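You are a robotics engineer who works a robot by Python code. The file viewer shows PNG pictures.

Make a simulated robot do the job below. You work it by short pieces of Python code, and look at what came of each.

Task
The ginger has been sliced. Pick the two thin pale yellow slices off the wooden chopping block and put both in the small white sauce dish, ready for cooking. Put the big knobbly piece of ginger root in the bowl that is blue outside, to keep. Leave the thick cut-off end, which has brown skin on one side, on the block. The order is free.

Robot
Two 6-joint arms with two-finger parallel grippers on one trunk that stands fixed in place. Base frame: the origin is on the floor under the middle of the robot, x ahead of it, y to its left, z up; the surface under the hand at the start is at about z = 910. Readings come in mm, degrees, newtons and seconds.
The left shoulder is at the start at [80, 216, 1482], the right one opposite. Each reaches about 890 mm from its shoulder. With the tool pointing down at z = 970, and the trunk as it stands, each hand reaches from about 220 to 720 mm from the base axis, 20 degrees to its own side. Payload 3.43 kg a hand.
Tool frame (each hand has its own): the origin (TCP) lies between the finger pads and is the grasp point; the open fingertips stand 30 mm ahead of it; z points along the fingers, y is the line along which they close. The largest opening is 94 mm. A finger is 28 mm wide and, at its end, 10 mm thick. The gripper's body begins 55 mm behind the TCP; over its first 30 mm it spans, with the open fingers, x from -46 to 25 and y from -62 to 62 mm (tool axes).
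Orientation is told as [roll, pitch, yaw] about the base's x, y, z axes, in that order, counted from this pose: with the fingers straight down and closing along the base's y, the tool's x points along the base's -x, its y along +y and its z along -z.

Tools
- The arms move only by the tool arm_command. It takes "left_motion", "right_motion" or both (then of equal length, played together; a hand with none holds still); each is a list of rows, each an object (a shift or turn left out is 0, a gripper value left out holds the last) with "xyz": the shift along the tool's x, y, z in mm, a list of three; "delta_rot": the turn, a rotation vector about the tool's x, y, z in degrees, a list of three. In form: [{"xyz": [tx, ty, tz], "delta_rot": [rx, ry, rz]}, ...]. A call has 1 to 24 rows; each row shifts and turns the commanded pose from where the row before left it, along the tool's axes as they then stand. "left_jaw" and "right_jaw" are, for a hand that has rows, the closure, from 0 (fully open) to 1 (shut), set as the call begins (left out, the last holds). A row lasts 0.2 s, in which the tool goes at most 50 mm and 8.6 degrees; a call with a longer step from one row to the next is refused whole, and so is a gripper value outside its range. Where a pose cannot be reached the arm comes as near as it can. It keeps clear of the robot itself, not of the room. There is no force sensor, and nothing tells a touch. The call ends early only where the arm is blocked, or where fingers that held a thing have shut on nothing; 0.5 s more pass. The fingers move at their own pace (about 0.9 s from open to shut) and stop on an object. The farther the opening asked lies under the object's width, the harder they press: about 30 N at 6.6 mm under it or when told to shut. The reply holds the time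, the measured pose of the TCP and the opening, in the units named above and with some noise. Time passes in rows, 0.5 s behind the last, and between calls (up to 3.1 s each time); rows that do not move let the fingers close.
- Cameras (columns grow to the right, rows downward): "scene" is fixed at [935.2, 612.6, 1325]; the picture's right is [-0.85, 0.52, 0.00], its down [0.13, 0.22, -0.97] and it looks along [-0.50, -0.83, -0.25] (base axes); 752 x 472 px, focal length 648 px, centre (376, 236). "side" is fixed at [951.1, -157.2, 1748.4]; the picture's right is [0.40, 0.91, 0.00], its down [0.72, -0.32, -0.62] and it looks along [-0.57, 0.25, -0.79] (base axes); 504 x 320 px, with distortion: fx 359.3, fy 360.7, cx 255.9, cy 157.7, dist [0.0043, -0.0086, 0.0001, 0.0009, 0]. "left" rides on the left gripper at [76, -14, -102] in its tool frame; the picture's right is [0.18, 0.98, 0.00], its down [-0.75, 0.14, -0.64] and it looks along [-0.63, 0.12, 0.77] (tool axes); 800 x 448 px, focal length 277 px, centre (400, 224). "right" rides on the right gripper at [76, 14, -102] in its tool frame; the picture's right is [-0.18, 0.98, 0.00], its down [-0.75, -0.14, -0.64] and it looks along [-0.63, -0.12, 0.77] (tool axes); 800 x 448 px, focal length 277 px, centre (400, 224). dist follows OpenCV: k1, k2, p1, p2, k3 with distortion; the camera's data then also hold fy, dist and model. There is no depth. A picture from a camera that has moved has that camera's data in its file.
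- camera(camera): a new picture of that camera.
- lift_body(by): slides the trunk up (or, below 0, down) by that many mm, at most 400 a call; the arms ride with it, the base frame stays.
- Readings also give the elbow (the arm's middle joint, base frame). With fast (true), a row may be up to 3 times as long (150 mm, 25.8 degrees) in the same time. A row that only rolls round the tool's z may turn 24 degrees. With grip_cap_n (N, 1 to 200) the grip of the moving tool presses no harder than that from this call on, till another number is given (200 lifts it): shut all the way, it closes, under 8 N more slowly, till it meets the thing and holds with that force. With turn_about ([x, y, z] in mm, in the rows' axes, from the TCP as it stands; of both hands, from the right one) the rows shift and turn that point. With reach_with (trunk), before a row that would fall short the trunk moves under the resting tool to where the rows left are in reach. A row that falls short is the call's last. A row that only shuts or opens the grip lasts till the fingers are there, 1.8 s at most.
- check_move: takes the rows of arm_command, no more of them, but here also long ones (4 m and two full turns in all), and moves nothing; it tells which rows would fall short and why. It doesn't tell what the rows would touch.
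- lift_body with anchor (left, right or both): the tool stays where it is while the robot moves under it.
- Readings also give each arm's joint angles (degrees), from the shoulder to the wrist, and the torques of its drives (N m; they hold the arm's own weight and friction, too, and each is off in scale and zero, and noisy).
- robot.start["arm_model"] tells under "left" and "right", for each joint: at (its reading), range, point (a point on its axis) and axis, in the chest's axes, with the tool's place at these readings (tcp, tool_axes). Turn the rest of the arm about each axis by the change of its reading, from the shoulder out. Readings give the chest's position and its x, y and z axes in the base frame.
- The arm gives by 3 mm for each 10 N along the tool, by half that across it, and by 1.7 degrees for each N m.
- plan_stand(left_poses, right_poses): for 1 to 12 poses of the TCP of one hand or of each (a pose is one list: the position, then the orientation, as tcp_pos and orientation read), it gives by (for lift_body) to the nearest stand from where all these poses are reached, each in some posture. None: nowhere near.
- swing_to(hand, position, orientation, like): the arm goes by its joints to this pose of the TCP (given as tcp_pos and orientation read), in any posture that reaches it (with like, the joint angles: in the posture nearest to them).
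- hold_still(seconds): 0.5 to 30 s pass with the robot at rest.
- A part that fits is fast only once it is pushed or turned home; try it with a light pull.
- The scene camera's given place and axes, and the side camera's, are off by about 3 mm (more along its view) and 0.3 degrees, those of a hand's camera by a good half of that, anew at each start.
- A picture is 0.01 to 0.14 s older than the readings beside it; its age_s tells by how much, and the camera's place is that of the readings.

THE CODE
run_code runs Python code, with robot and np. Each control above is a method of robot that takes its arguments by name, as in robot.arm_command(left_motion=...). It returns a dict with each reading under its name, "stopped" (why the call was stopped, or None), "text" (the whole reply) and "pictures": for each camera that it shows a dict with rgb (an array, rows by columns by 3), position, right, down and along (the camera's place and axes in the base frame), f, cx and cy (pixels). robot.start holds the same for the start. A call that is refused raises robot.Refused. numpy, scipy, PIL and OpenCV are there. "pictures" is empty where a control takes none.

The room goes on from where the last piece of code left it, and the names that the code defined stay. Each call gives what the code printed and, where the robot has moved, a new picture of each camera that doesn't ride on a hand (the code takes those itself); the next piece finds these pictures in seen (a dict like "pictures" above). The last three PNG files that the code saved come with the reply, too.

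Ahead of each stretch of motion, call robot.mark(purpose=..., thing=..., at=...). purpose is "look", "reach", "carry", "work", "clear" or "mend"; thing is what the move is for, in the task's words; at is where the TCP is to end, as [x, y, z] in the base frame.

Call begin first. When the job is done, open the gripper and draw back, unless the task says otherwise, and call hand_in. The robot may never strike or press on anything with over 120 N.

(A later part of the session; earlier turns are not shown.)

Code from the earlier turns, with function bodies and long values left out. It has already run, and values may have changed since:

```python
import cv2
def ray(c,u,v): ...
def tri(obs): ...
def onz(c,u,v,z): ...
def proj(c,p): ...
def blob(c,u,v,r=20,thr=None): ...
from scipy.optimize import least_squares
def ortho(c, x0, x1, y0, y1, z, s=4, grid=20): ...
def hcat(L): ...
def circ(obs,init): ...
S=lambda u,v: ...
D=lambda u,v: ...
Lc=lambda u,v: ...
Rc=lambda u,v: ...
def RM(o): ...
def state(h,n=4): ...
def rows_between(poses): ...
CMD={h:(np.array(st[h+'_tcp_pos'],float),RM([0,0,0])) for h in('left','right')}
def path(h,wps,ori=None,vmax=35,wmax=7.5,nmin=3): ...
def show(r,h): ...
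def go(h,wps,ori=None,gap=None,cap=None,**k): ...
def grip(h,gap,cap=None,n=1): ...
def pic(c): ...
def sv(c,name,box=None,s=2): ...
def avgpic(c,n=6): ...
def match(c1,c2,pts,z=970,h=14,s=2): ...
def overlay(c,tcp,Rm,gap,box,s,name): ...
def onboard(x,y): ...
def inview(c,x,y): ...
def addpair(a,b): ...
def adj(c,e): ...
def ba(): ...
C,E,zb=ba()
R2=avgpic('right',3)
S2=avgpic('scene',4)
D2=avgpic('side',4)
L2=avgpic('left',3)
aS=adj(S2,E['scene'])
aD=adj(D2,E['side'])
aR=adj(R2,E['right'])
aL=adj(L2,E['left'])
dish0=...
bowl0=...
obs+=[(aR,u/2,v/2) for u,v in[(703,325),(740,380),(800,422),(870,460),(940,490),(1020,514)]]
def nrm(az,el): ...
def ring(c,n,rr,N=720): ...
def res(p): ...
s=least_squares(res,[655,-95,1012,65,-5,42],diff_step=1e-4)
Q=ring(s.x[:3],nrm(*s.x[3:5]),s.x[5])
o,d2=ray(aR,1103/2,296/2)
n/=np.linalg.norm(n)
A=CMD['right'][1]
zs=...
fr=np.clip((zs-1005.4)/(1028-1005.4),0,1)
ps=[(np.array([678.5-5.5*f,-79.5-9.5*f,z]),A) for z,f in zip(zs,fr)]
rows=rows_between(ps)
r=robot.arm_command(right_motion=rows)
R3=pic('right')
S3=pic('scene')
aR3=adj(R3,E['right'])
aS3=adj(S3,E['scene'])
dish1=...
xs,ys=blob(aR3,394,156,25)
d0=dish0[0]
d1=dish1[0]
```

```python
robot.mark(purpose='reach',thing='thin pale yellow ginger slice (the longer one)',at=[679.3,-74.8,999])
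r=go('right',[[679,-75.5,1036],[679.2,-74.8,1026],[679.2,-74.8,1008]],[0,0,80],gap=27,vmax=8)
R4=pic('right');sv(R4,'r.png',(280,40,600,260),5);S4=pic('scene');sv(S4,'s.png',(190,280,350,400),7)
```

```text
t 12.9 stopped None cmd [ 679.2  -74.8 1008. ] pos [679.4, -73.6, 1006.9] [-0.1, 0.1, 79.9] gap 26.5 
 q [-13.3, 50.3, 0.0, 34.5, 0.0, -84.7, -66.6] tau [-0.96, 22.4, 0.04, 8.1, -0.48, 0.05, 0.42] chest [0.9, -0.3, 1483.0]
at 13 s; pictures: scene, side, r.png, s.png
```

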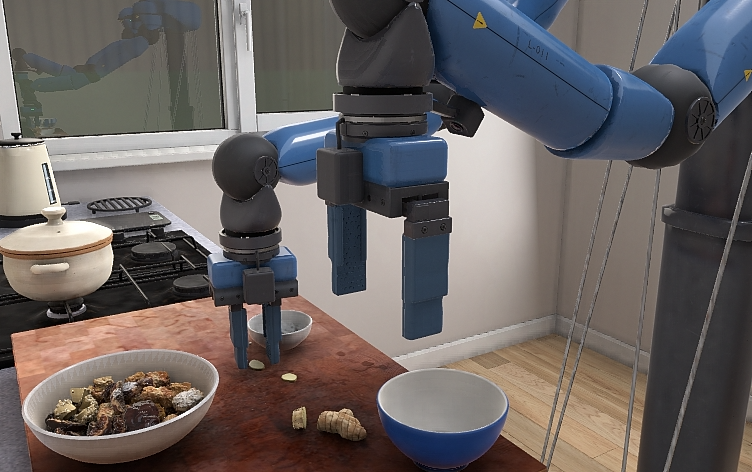

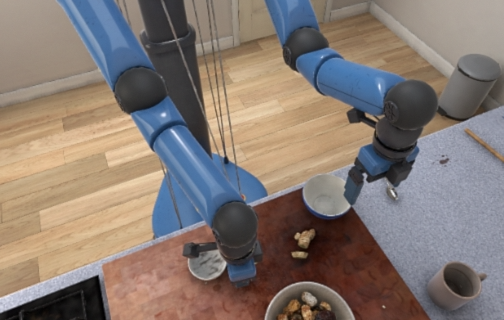

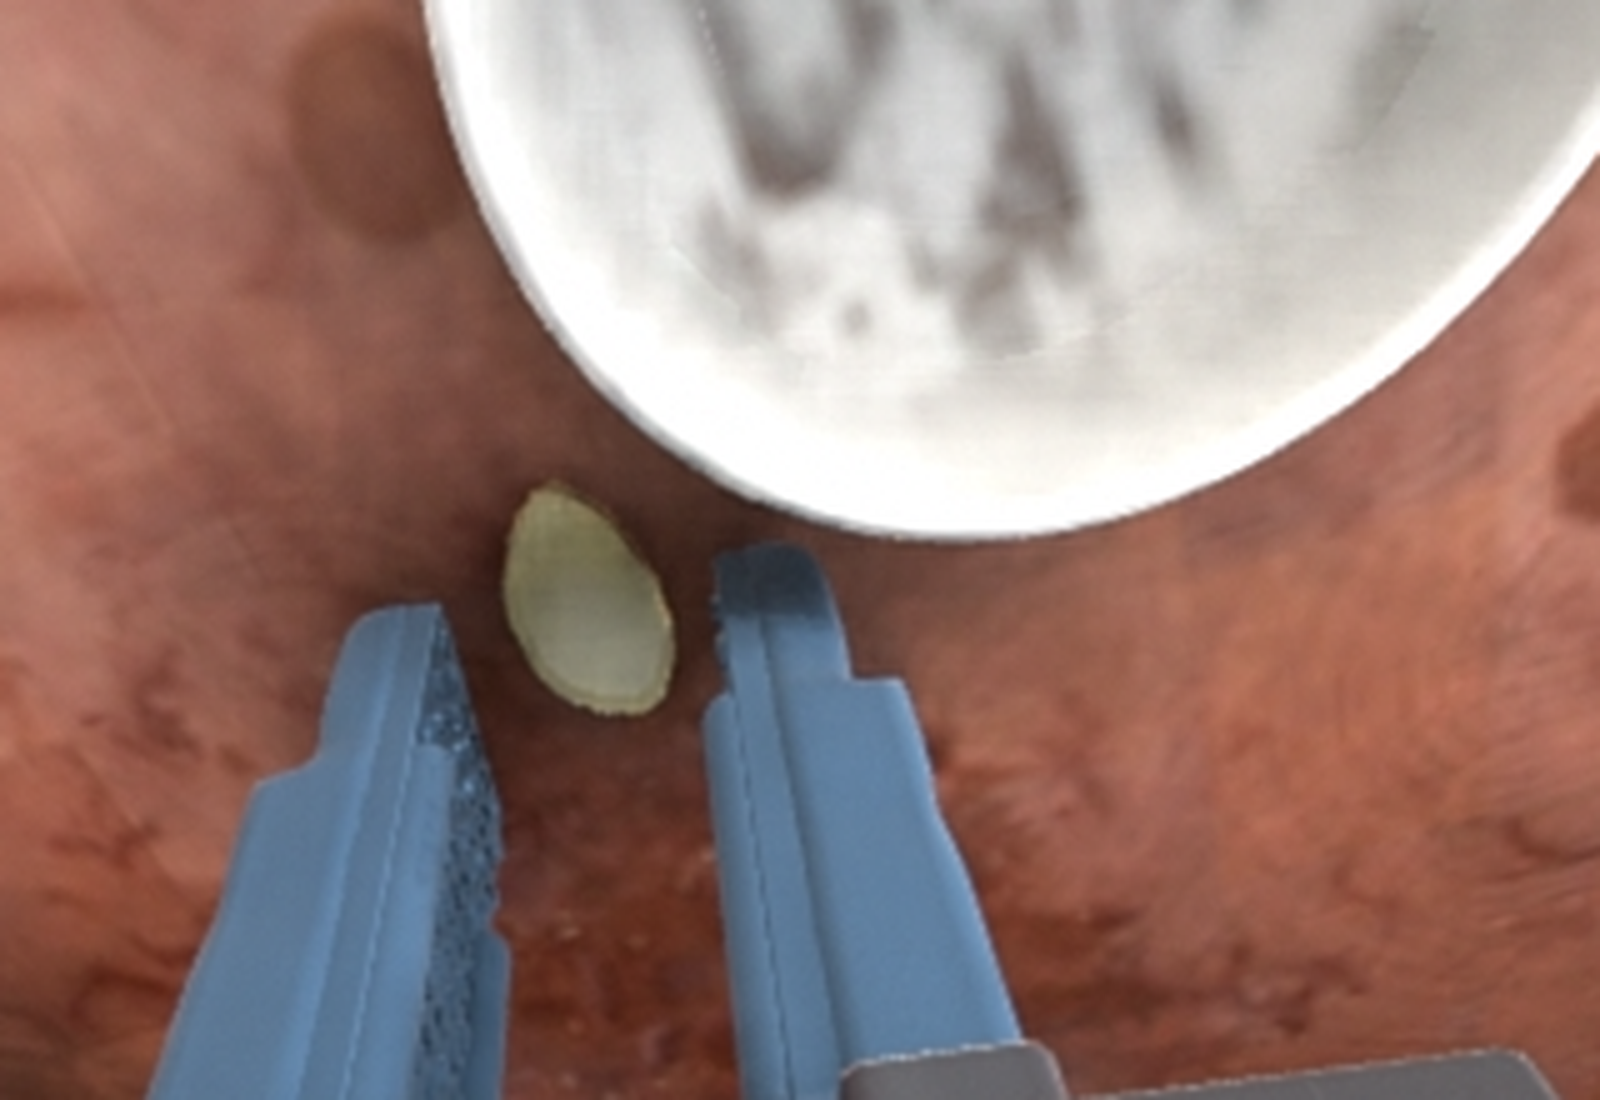

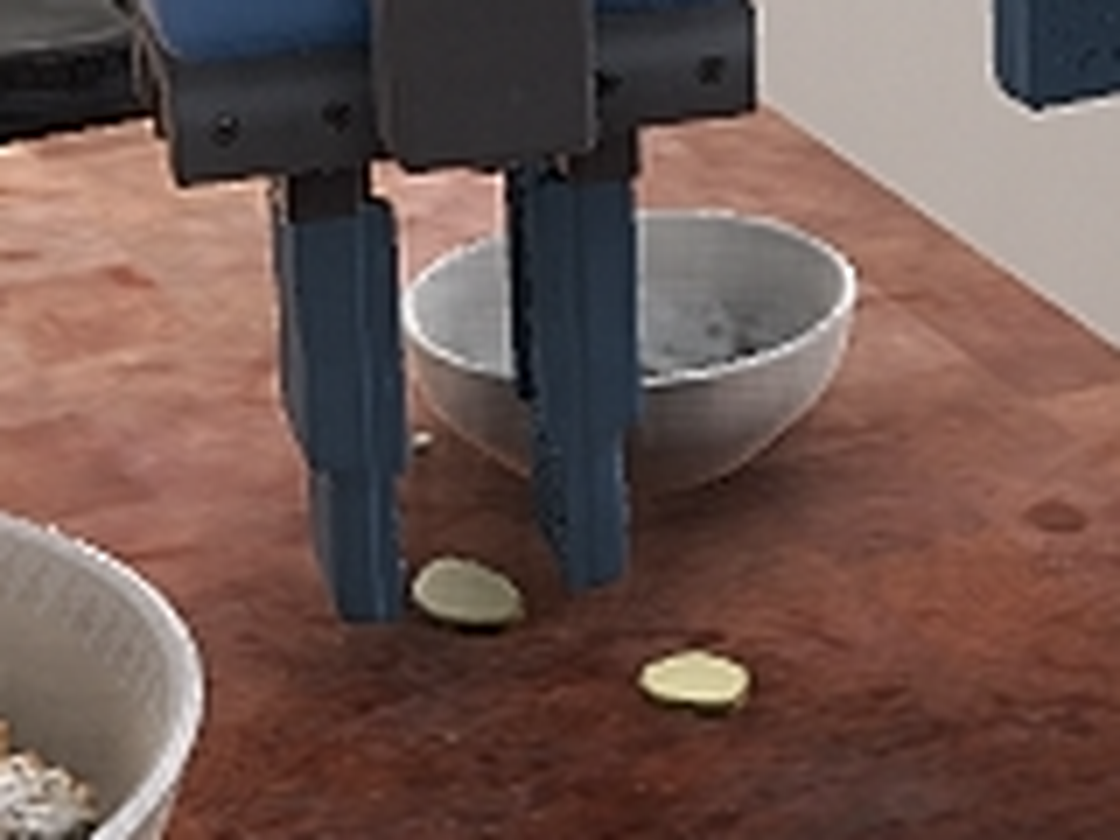

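```python
r=go('right',[[679.0,-76.5,999.2]],vmax=3)
R5=pic('right');sv(R5,'r.png',(320,90,500,230),7);S5=pic('scene');sv(S5,'s.png',(220,320,320,390),11)
```

```text
t 14.3 stopped None cmd [679.  -76.5 999.2] pos [679.8, -75.9, 999.0] [-0.1, 0.1, 80.0] gap 26.5 
 q [-13.1, 50.9, 0.0, 31.7, 0.0, -82.5, -66.8] tau [-0.91, 22.96, 0.16, 7.97, -0.5, 0.11, 0.45] chest [0.9, -0.3, 1483.0]
at 14 s; pictures: scene, side, r.png, s.png
```

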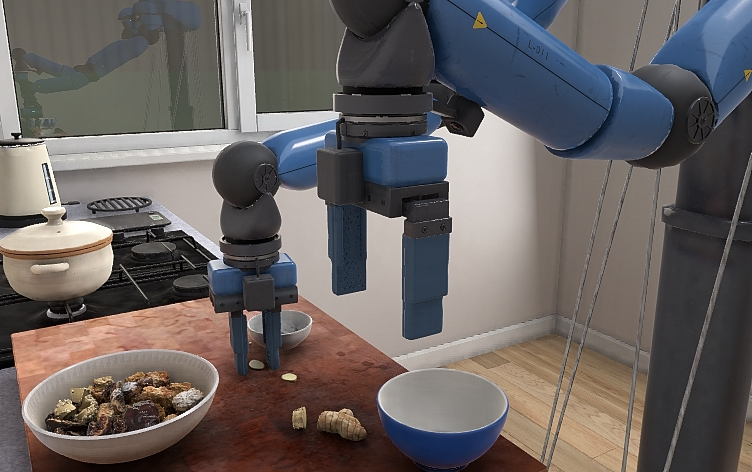

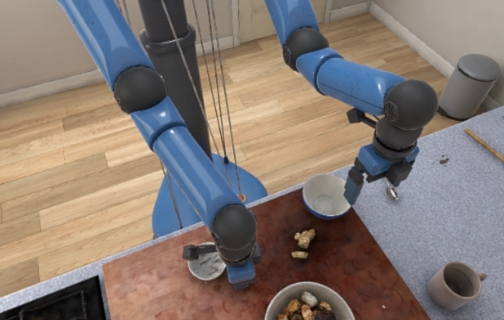

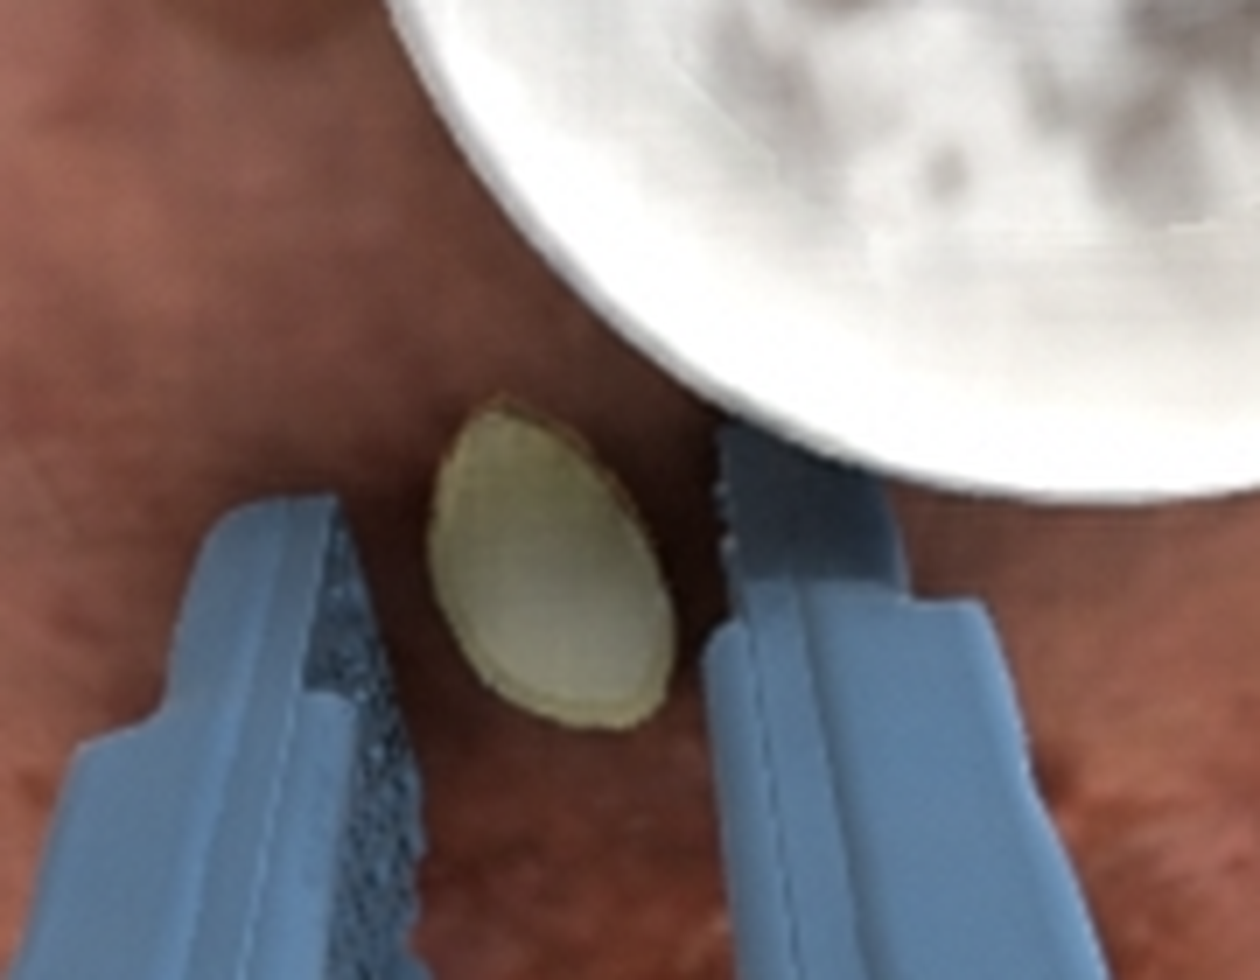

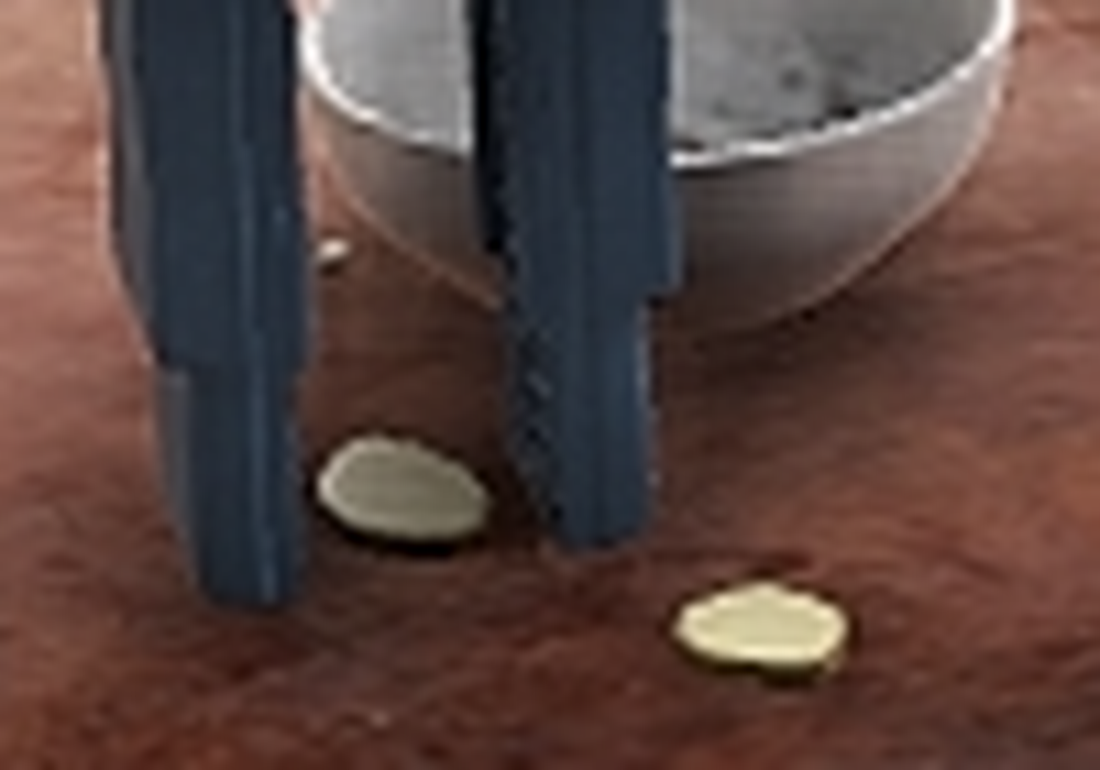

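```python
r=go('right',[[678.8,-76.5,997.7]],vmax=3,nmin=1)
```

```text
t 14.7 stopped None cmd [678.8 -76.5 997.7] pos [679.6, -76.8, 998.9] [-0.1, 0.1, 80.0] gap 26.6 
 q [-13.1, 50.6, 0.0, 32.2, 0.0, -82.7, -66.8] tau [-0.92, 21.53, 0.14, 7.1, -0.5, 0.26, 0.46] chest [0.8, -0.2, 1483.1]
at 15 s; pictures: scene, side
```

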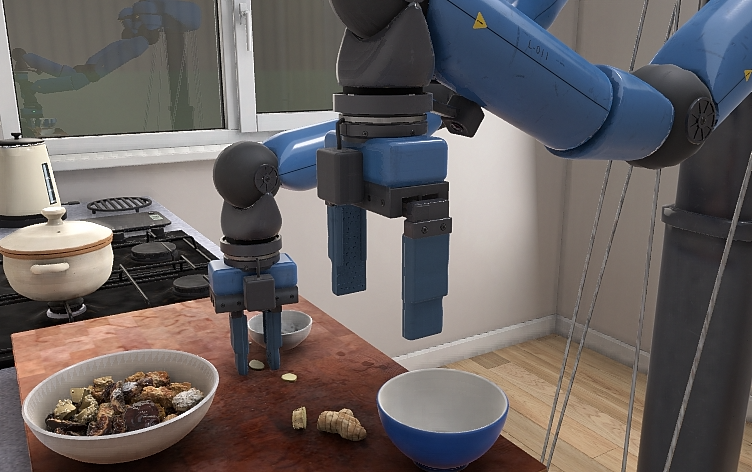

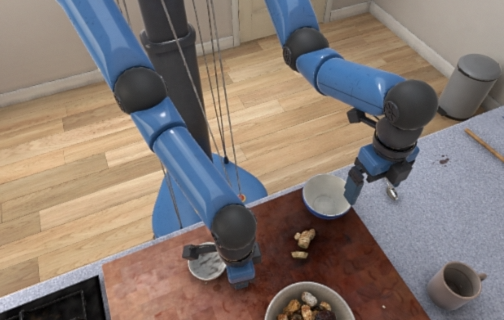

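```python
r=grip('right',0,cap=7)
R5=pic('right');sv(R5,'r.png',(320,90,500,230),7)
# floor of the dish from its marks
aR4=adj(R4,E['right'])
print('dot',tri([(aR3,883/2,238/2),(aR4,280+855/5,40+316/5)]))
```

```text
t 16.1 stopped None cmd [678.8 -76.5 997.7] pos [677.7, -75.5, 998.8] [0.0, 0.1, 80.0] gap 15.7 
 q [-13.2, 50.9, 0.0, 31.5, 0.0, -82.5, -66.8] tau [-1.06, 21.44, 0.22, 6.65, -0.42, 0.23, 0.44] chest [-0.2, 0.7, 1481.5]
dot (array([ 646.08956308, -106.0455348 ,  989.51904745]), [0.2, 0.2])
at 16 s; pictures: scene, side, r.png
```

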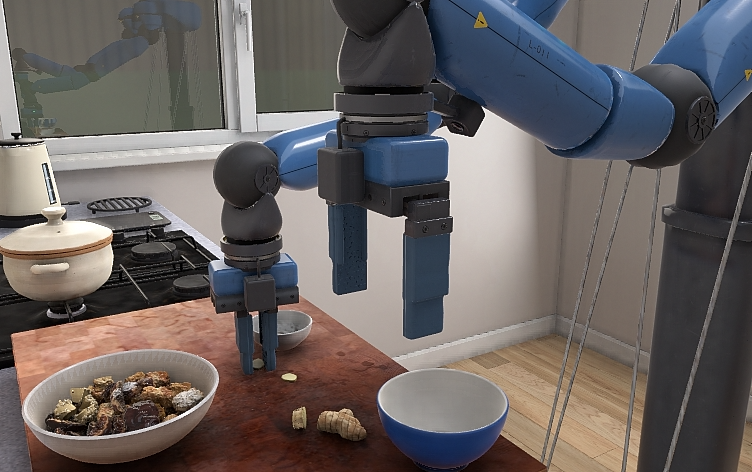

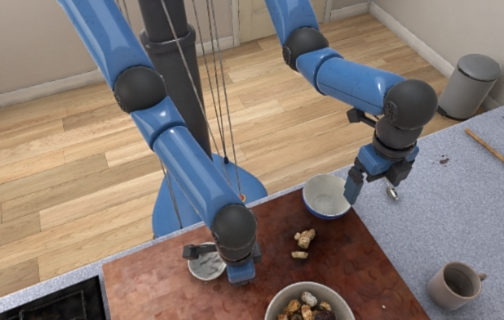

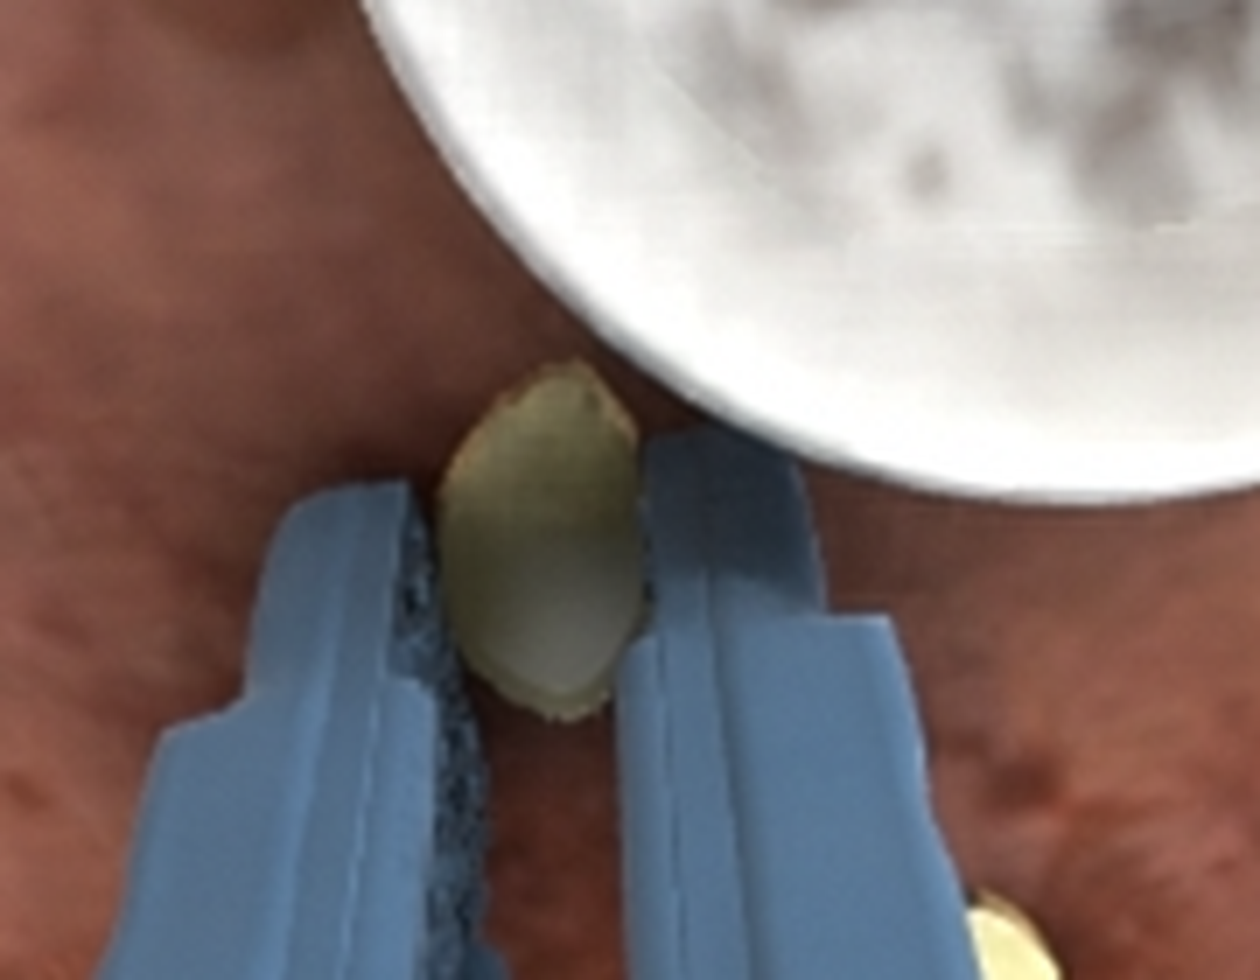

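```python
sh=np.r_[d1[:2]-d0[:2],0]
def shf(c):o=dict(c);o['position']=c['position']+sh;return o
V={'R3':aR3,'R4':aR4,'R1':shf(C['R1']),'R0':shf(C['R0']),'D0':shf(C['D']),'S0':shf(C['S']),'D':adj(seen['side'],E['side'])}
def ncc(a,b,x,y,h):
    o=[]
    Z=np.arange(968,998,.5)
    for z in Z:
        i=[np.array(ortho(V[k],x-h,x+h,y-h,y+h,z,2,0).convert('L'),np.float32) for k in(a,b)]
        i=[cv2.GaussianBlur(k,(0,0),1.5) for k in i]
        o.append(np.corrcoef(i[0].ravel(),i[1].ravel())[0,1])
    print(a,b,x,y,Z[np.argmax(o)],round(max(o),2))
ncc('R3','R0',640,-120,10);ncc('R3','R0',638,-128,10);ncc('R3','D',627,-132,14);ncc('R3','D0',627,-114,12);ncc('R3','S0',615,-135,8);ncc('R3','R1',627,-114,12);ncc('R3','R4',630,-114,12)
hcat([ortho(V[k],d1[0]-45,d1[0]+45,d1[1]-45,d1[1]+45,984,4,10) for k in['R3','R0','D','S0']]).save('a.png')
```

```text
R3 R0 640 -120 997.5 0.16
R3 R0 638 -128 970.5 0.16
R3 D 627 -132 977.0 0.96
R3 D0 627 -114 975.5 0.93
R3 S0 615 -135 995.5 0.65
R3 R1 627 -114 973.5 0.37
R3 R4 630 -114 968.5 0.92
at 16 s; pictures: a.png
```

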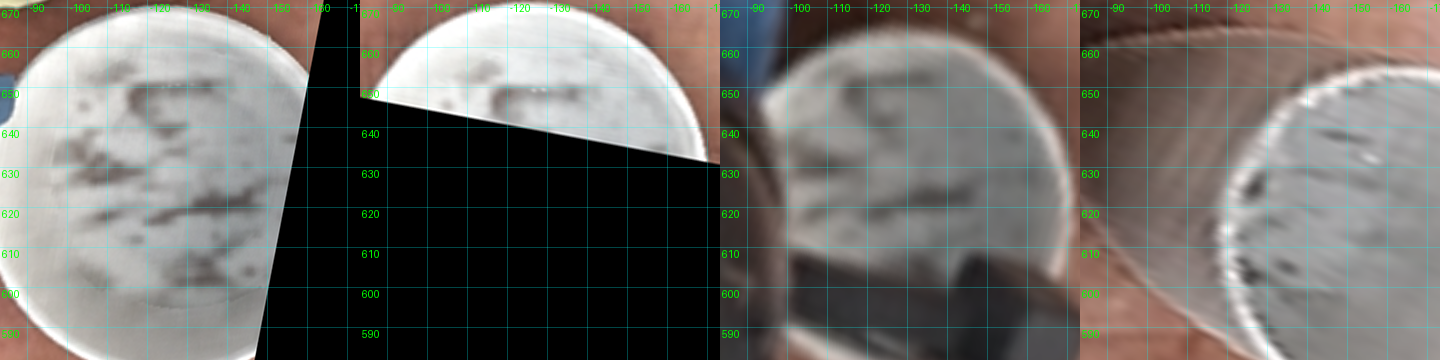

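```python
robot.mark(purpose='carry',thing='thin pale yellow ginger slice, to the small white sauce dish',at=[627,-129,1012])
r=go('right',[[679,-76.3,1028],[671,-84,1043],[640,-116,1046],[627,-129,1034]],vmax=14)
R6=pic('right');sv(R6,'r.png',(250,40,570,260),4)
V['R6']=adj(R6,E['right'])
for x,y in[(620,-135),(622,-143),(638,-124),(649,-128),(603,-132),(618,-124),(635,-155),(603,-144)]:ncc('R3','R6',x,y,6)
```

```text
t 19.0 stopped None cmd [ 627. -129. 1034.] pos [625.9, -128.0, 1033.6] [0.0, 0.1, 80.0] gap 15.7 
 q [-9.1, 34.3, 0.0, 68.8, 0.0, -103.0, -70.9] tau [-0.81, 19.62, 0.01, 8.19, -0.51, 0.1, 0.44] chest [-0.1, 0.2, 1482.1]
R3 R6 620 -135 970.5 0.72
R3 R6 622 -143 972.5 0.94
R3 R6 638 -124 979.0 0.29
R3 R6 649 -128 995.5 0.37
R3 R6 603 -132 973.0 0.95
R3 R6 618 -124 995.0 0.76
R3 R6 635 -155 980.5 0.11
R3 R6 603 -144 974.5 0.77
at 19 s; pictures: scene, side, r.png
```

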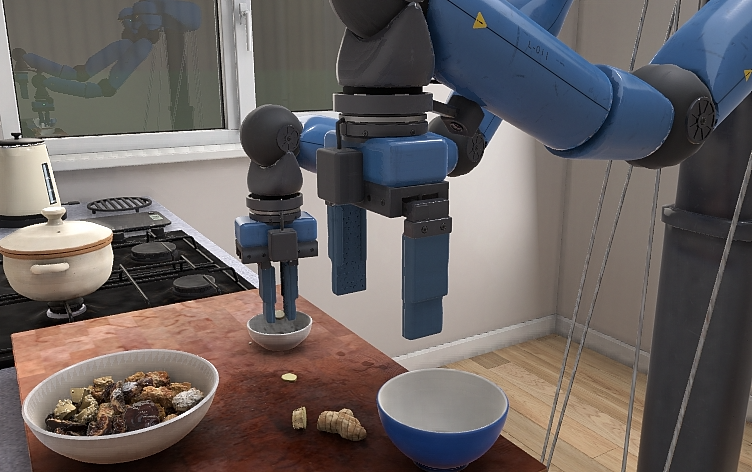

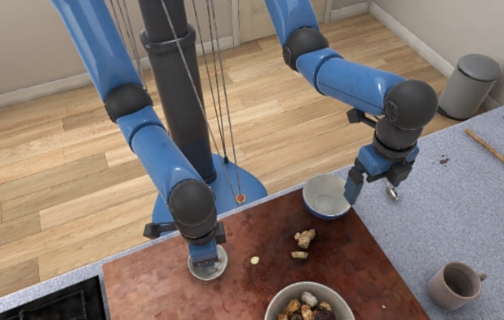

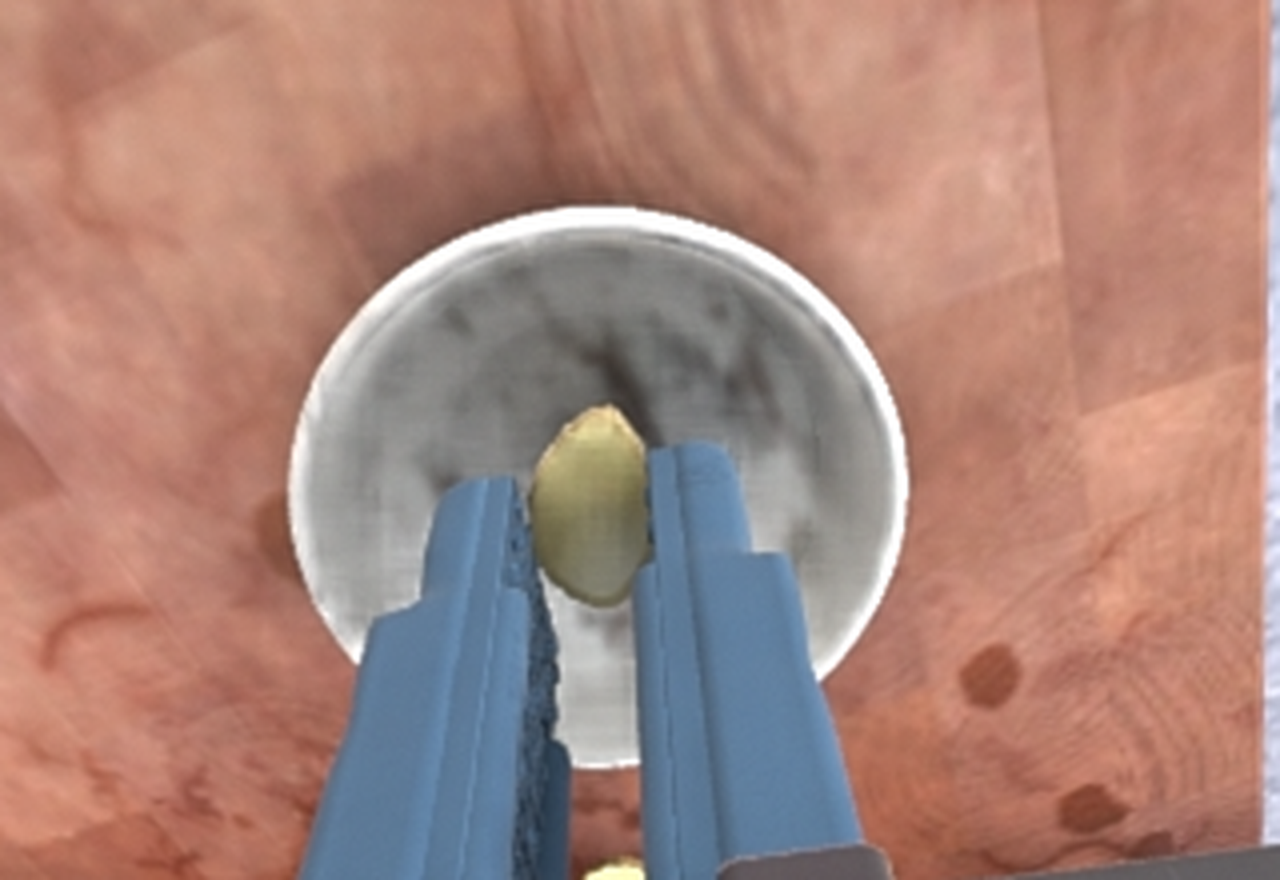

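```python
robot.mark(purpose='carry',thing='thin pale yellow ginger slice, to the small white sauce dish',at=[627,-129,1008])
r=go('right',[[627.4,-129.8,1008.5]],vmax=8)
robot.mark(purpose='clear',thing='thin pale yellow ginger slice',at=[627,-129,1008])
r=grip('right',23)
R7=pic('right');sv(R7,'r.png',(250,60,570,300),4)
```

```text
t 20.5 stopped None cmd [ 627.4 -129.8 1008.5] pos [627.8, -129.8, 1009.1] [0.0, 0.1, 80.0] gap 15.7 
 q [-9.0, 34.2, 0.0, 64.4, 0.0, -98.5, -71.0] tau [-0.81, 19.67, 0.07, 8.34, -0.5, 0.15, 0.43] chest [-0.1, 0.2, 1482.1]
t 21.7 stopped None cmd [ 627.4 -129.8 1008.5] pos [627.4, -130.2, 1009.0] [0.0, 0.1, 80.0] gap 27.8 
 q [-8.9, 34.1, 0.0, 64.5, 0.0, -98.6, -71.0] tau [-0.83, 19.95, 0.08, 7.8, -0.49, 0.18, 0.43] chest [-0.1, 0.2, 1482.1]
at 22 s; pictures: scene, side, r.png
```

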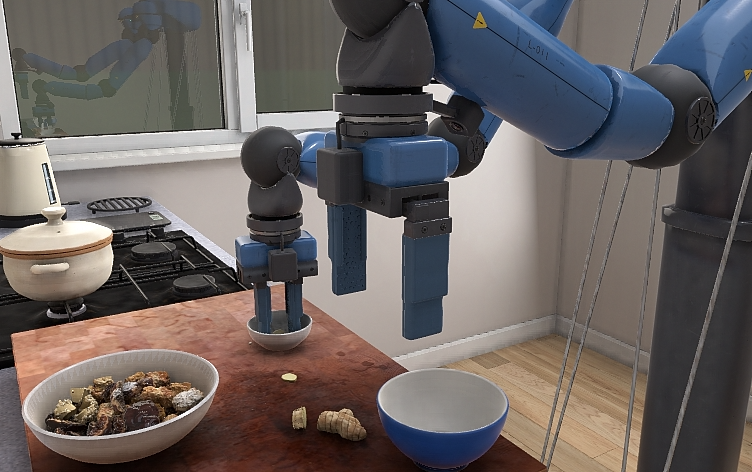

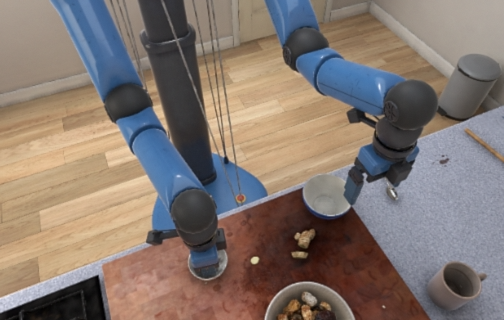

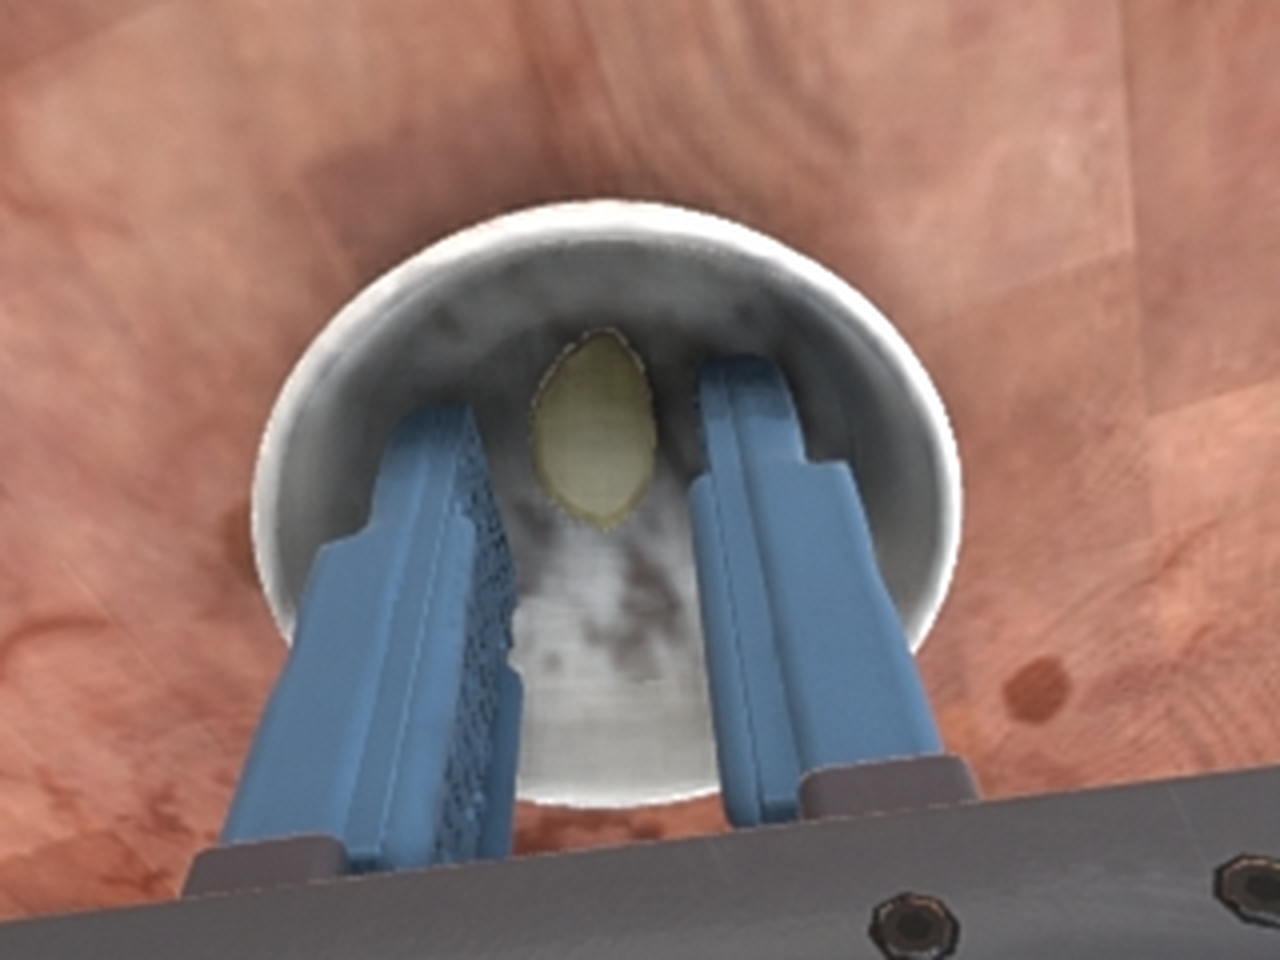

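```python
xs,ys=blob(C['R0'],610,21,25);Q=np.array([onz(C['R0'],u,v,971.7)[:2] for u,v in zip(xs,ys)])
print(Q.mean(0),[(y,round(float(np.ptp(Q@[-np.sin(np.radians(y)),np.cos(np.radians(y))])),1)) for y in range(40,140,10)])
robot.mark(purpose='reach',thing='second thin pale yellow ginger slice',at=[657.5,-33.5,999])
r=go('right',[[627.4,-129.6,1032],[631,-119,1046],[648,-66,1046],[657,-36,1030],[657.3,-33.5,1010]],gap=28,vmax=18)
R8=pic('right');sv(R8,'r.png',(320,90,500,230),7)
a=adj(R8,E['right']);ortho(a,630,690,-65,0,971.7,12,10).save('a.png')
```

```text
[657.90784958 -29.87260183] [(40, 18.7), (50, 17.9), (60, 17.7), (70, 17.2), (80, 16.5), (90, 16.3), (100, 16.1), (110, 16.2), (120, 16.4), (130, 16.4)]
t 24.6 stopped None cmd [ 657.3  -33.5 1010. ] pos [656.8, -33.3, 1010.3] [0.0, 0.1, 80.0] gap 27.8 
 q [-17.6, 46.4, 0.0, 42.5, 0.0, -88.9, -62.4] tau [-0.87, 22.46, 0.18, 7.93, -0.49, 0.17, 0.43] chest [-0.1, 0.4, 1482.1]
at 25 s; pictures: scene, side, r.png, a.png
```

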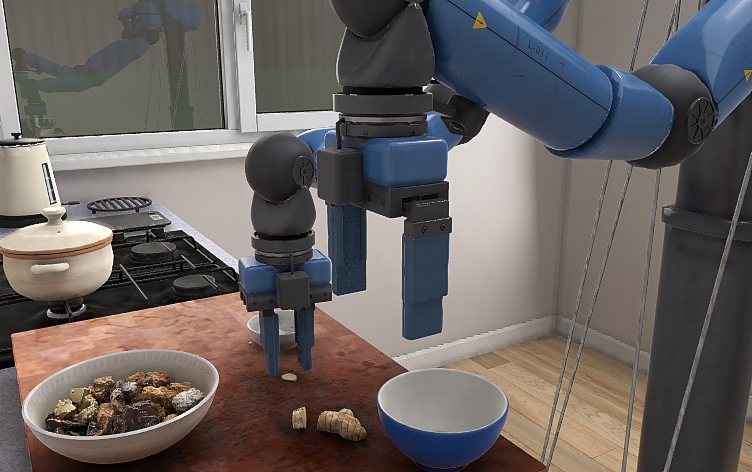

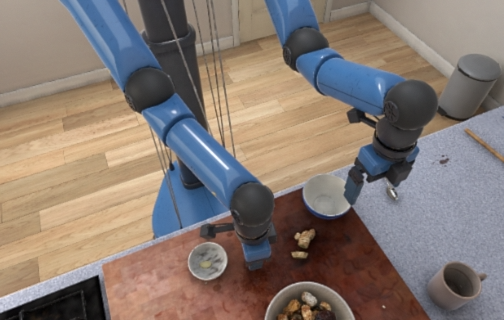

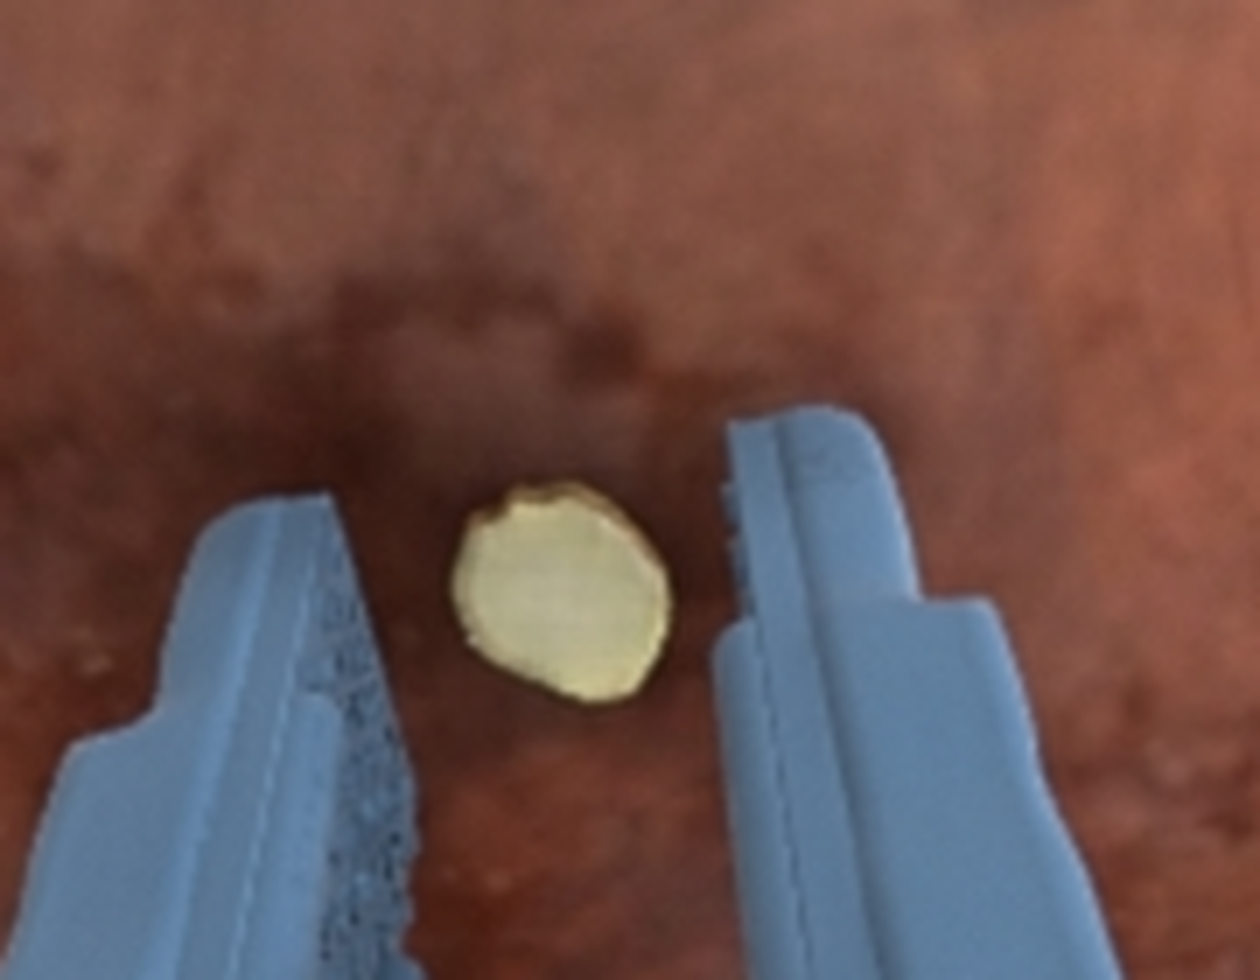

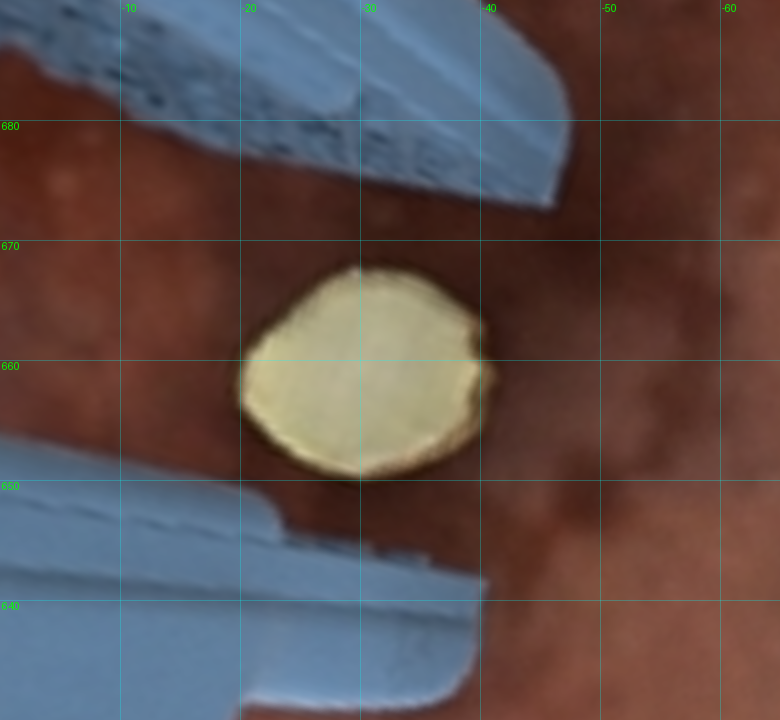

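```python
robot.mark(purpose='reach',thing='second thin pale yellow ginger slice',at=[658.4,-35,999])
r=go('right',[[658.5,-35,997.8]],[0,0,86],vmax=4)
if abs(r['right_tcp_pos'][2]-998.9)<1.2 and np.hypot(r['right_tcp_pos'][0]-658.5,r['right_tcp_pos'][1]+35)<2.5:
    r=grip('right',0,cap=7)
R9=pic('right');sv(R9,'r.png',(320,90,500,230),7)
```

```text
t 26.1 stopped None cmd [658.5 -35.  997.8] pos [656.8, -34.0, 998.5] [0.0, 0.0, 85.8] gap 27.8 
 q [-17.4, 47.5, 0.0, 38.2, 0.0, -85.7, -68.3] tau [-1.1, 20.8, 0.1, 6.93, -0.44, 0.19, 0.48] chest [-0.3, 0.4, 1481.5]
t 27.6 stopped None cmd [658.5 -35.  997.8] pos [657.0, -33.8, 998.5] [-0.1, -0.1, 85.8] gap 15.1 
 q [-17.4, 47.2, 0.0, 38.8, 0.1, -86.0, -68.4] tau [0.03, 20.15, 0.13, 7.3, -0.75, 0.05, 0.41] chest [-0.5, 0.5, 1482.1]
at 28 s; pictures: scene, side, r.png
```

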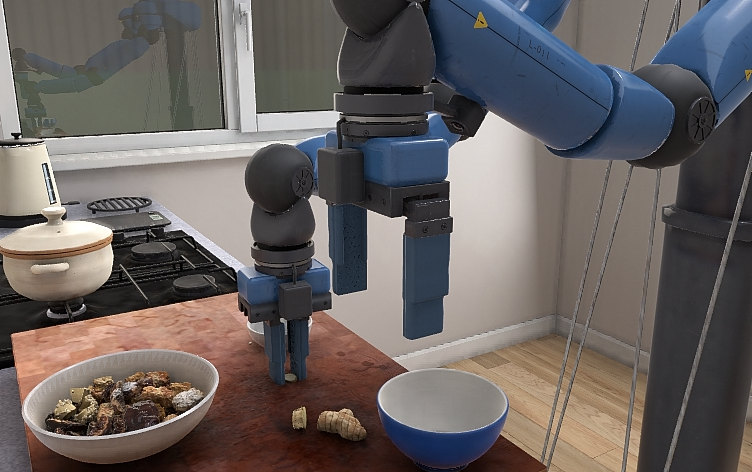

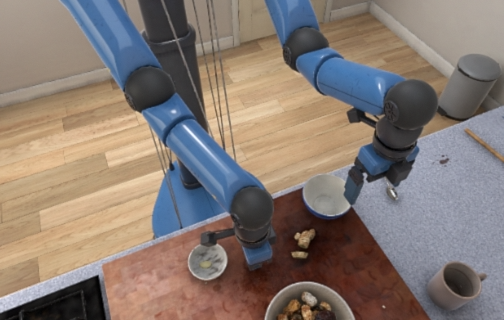

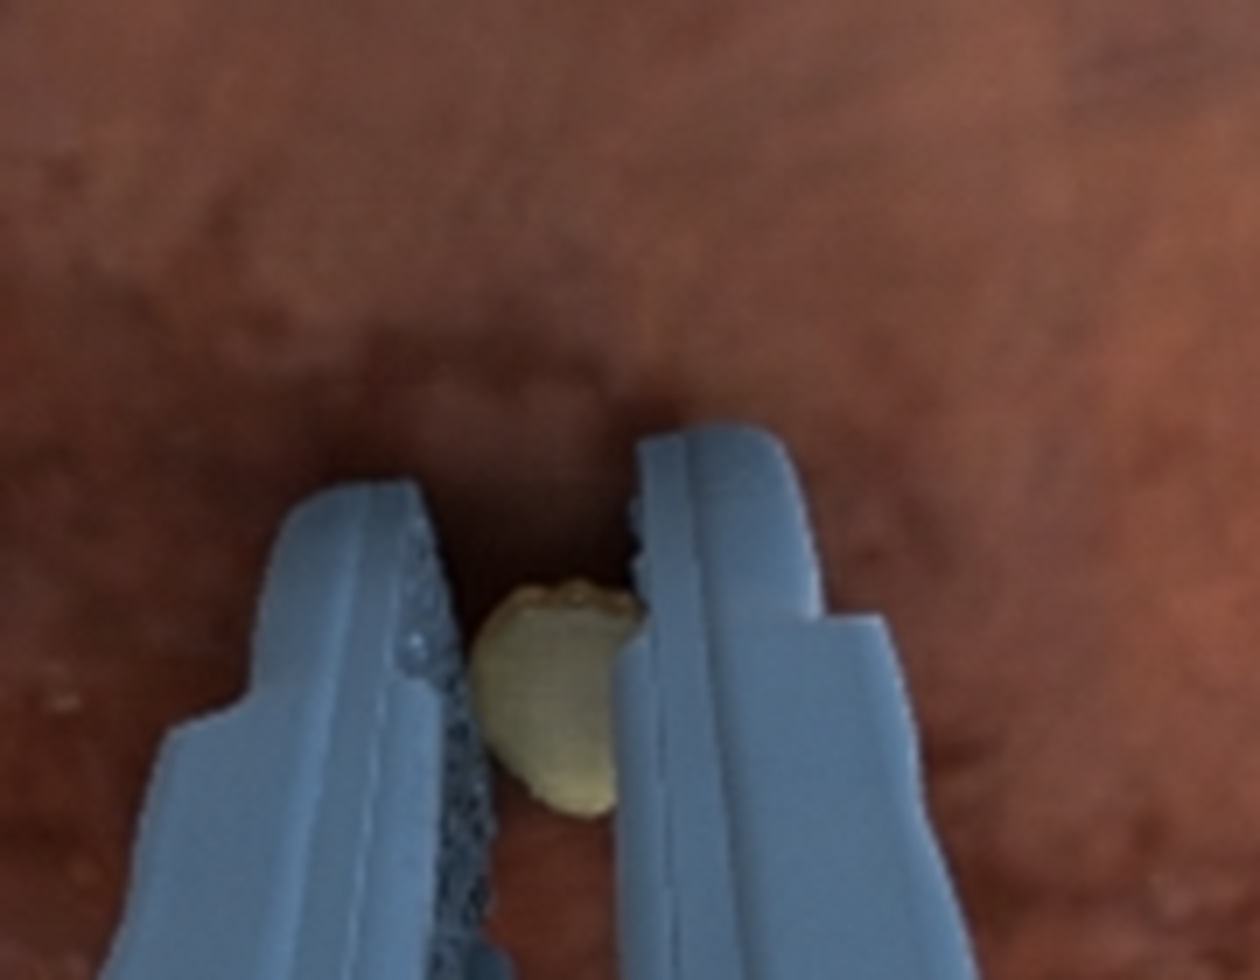

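```python
robot.mark(purpose='carry',thing='second thin pale yellow ginger slice, to the small white sauce dish',at=[628,-120,1013])
r=go('right',[[658,-37,1026],[652,-57,1045],[634,-103,1046],[628.5,-120.5,1033]],vmax=15)
R10=pic('right');sv(R10,'r.png',(250,40,570,260),4)
a=adj(R10,E['right']);ortho(a,580,675,-175,-80,976,8,10).save('a.png')
```

```text
t 30.5 stopped None cmd [ 628.5 -120.5 1033. ] pos [627.8, -120.0, 1032.2] [0.0, -0.1, 85.8] gap 15.1 
 q [-9.8, 34.8, 0.0, 67.6, 0.0, -102.4, -76.0] tau [-0.91, 19.78, 0.19, 8.24, -0.52, 0.03, 0.44] chest [0.0, 0.1, 1482.1]
at 31 s; pictures: scene, side, r.png, a.png
```

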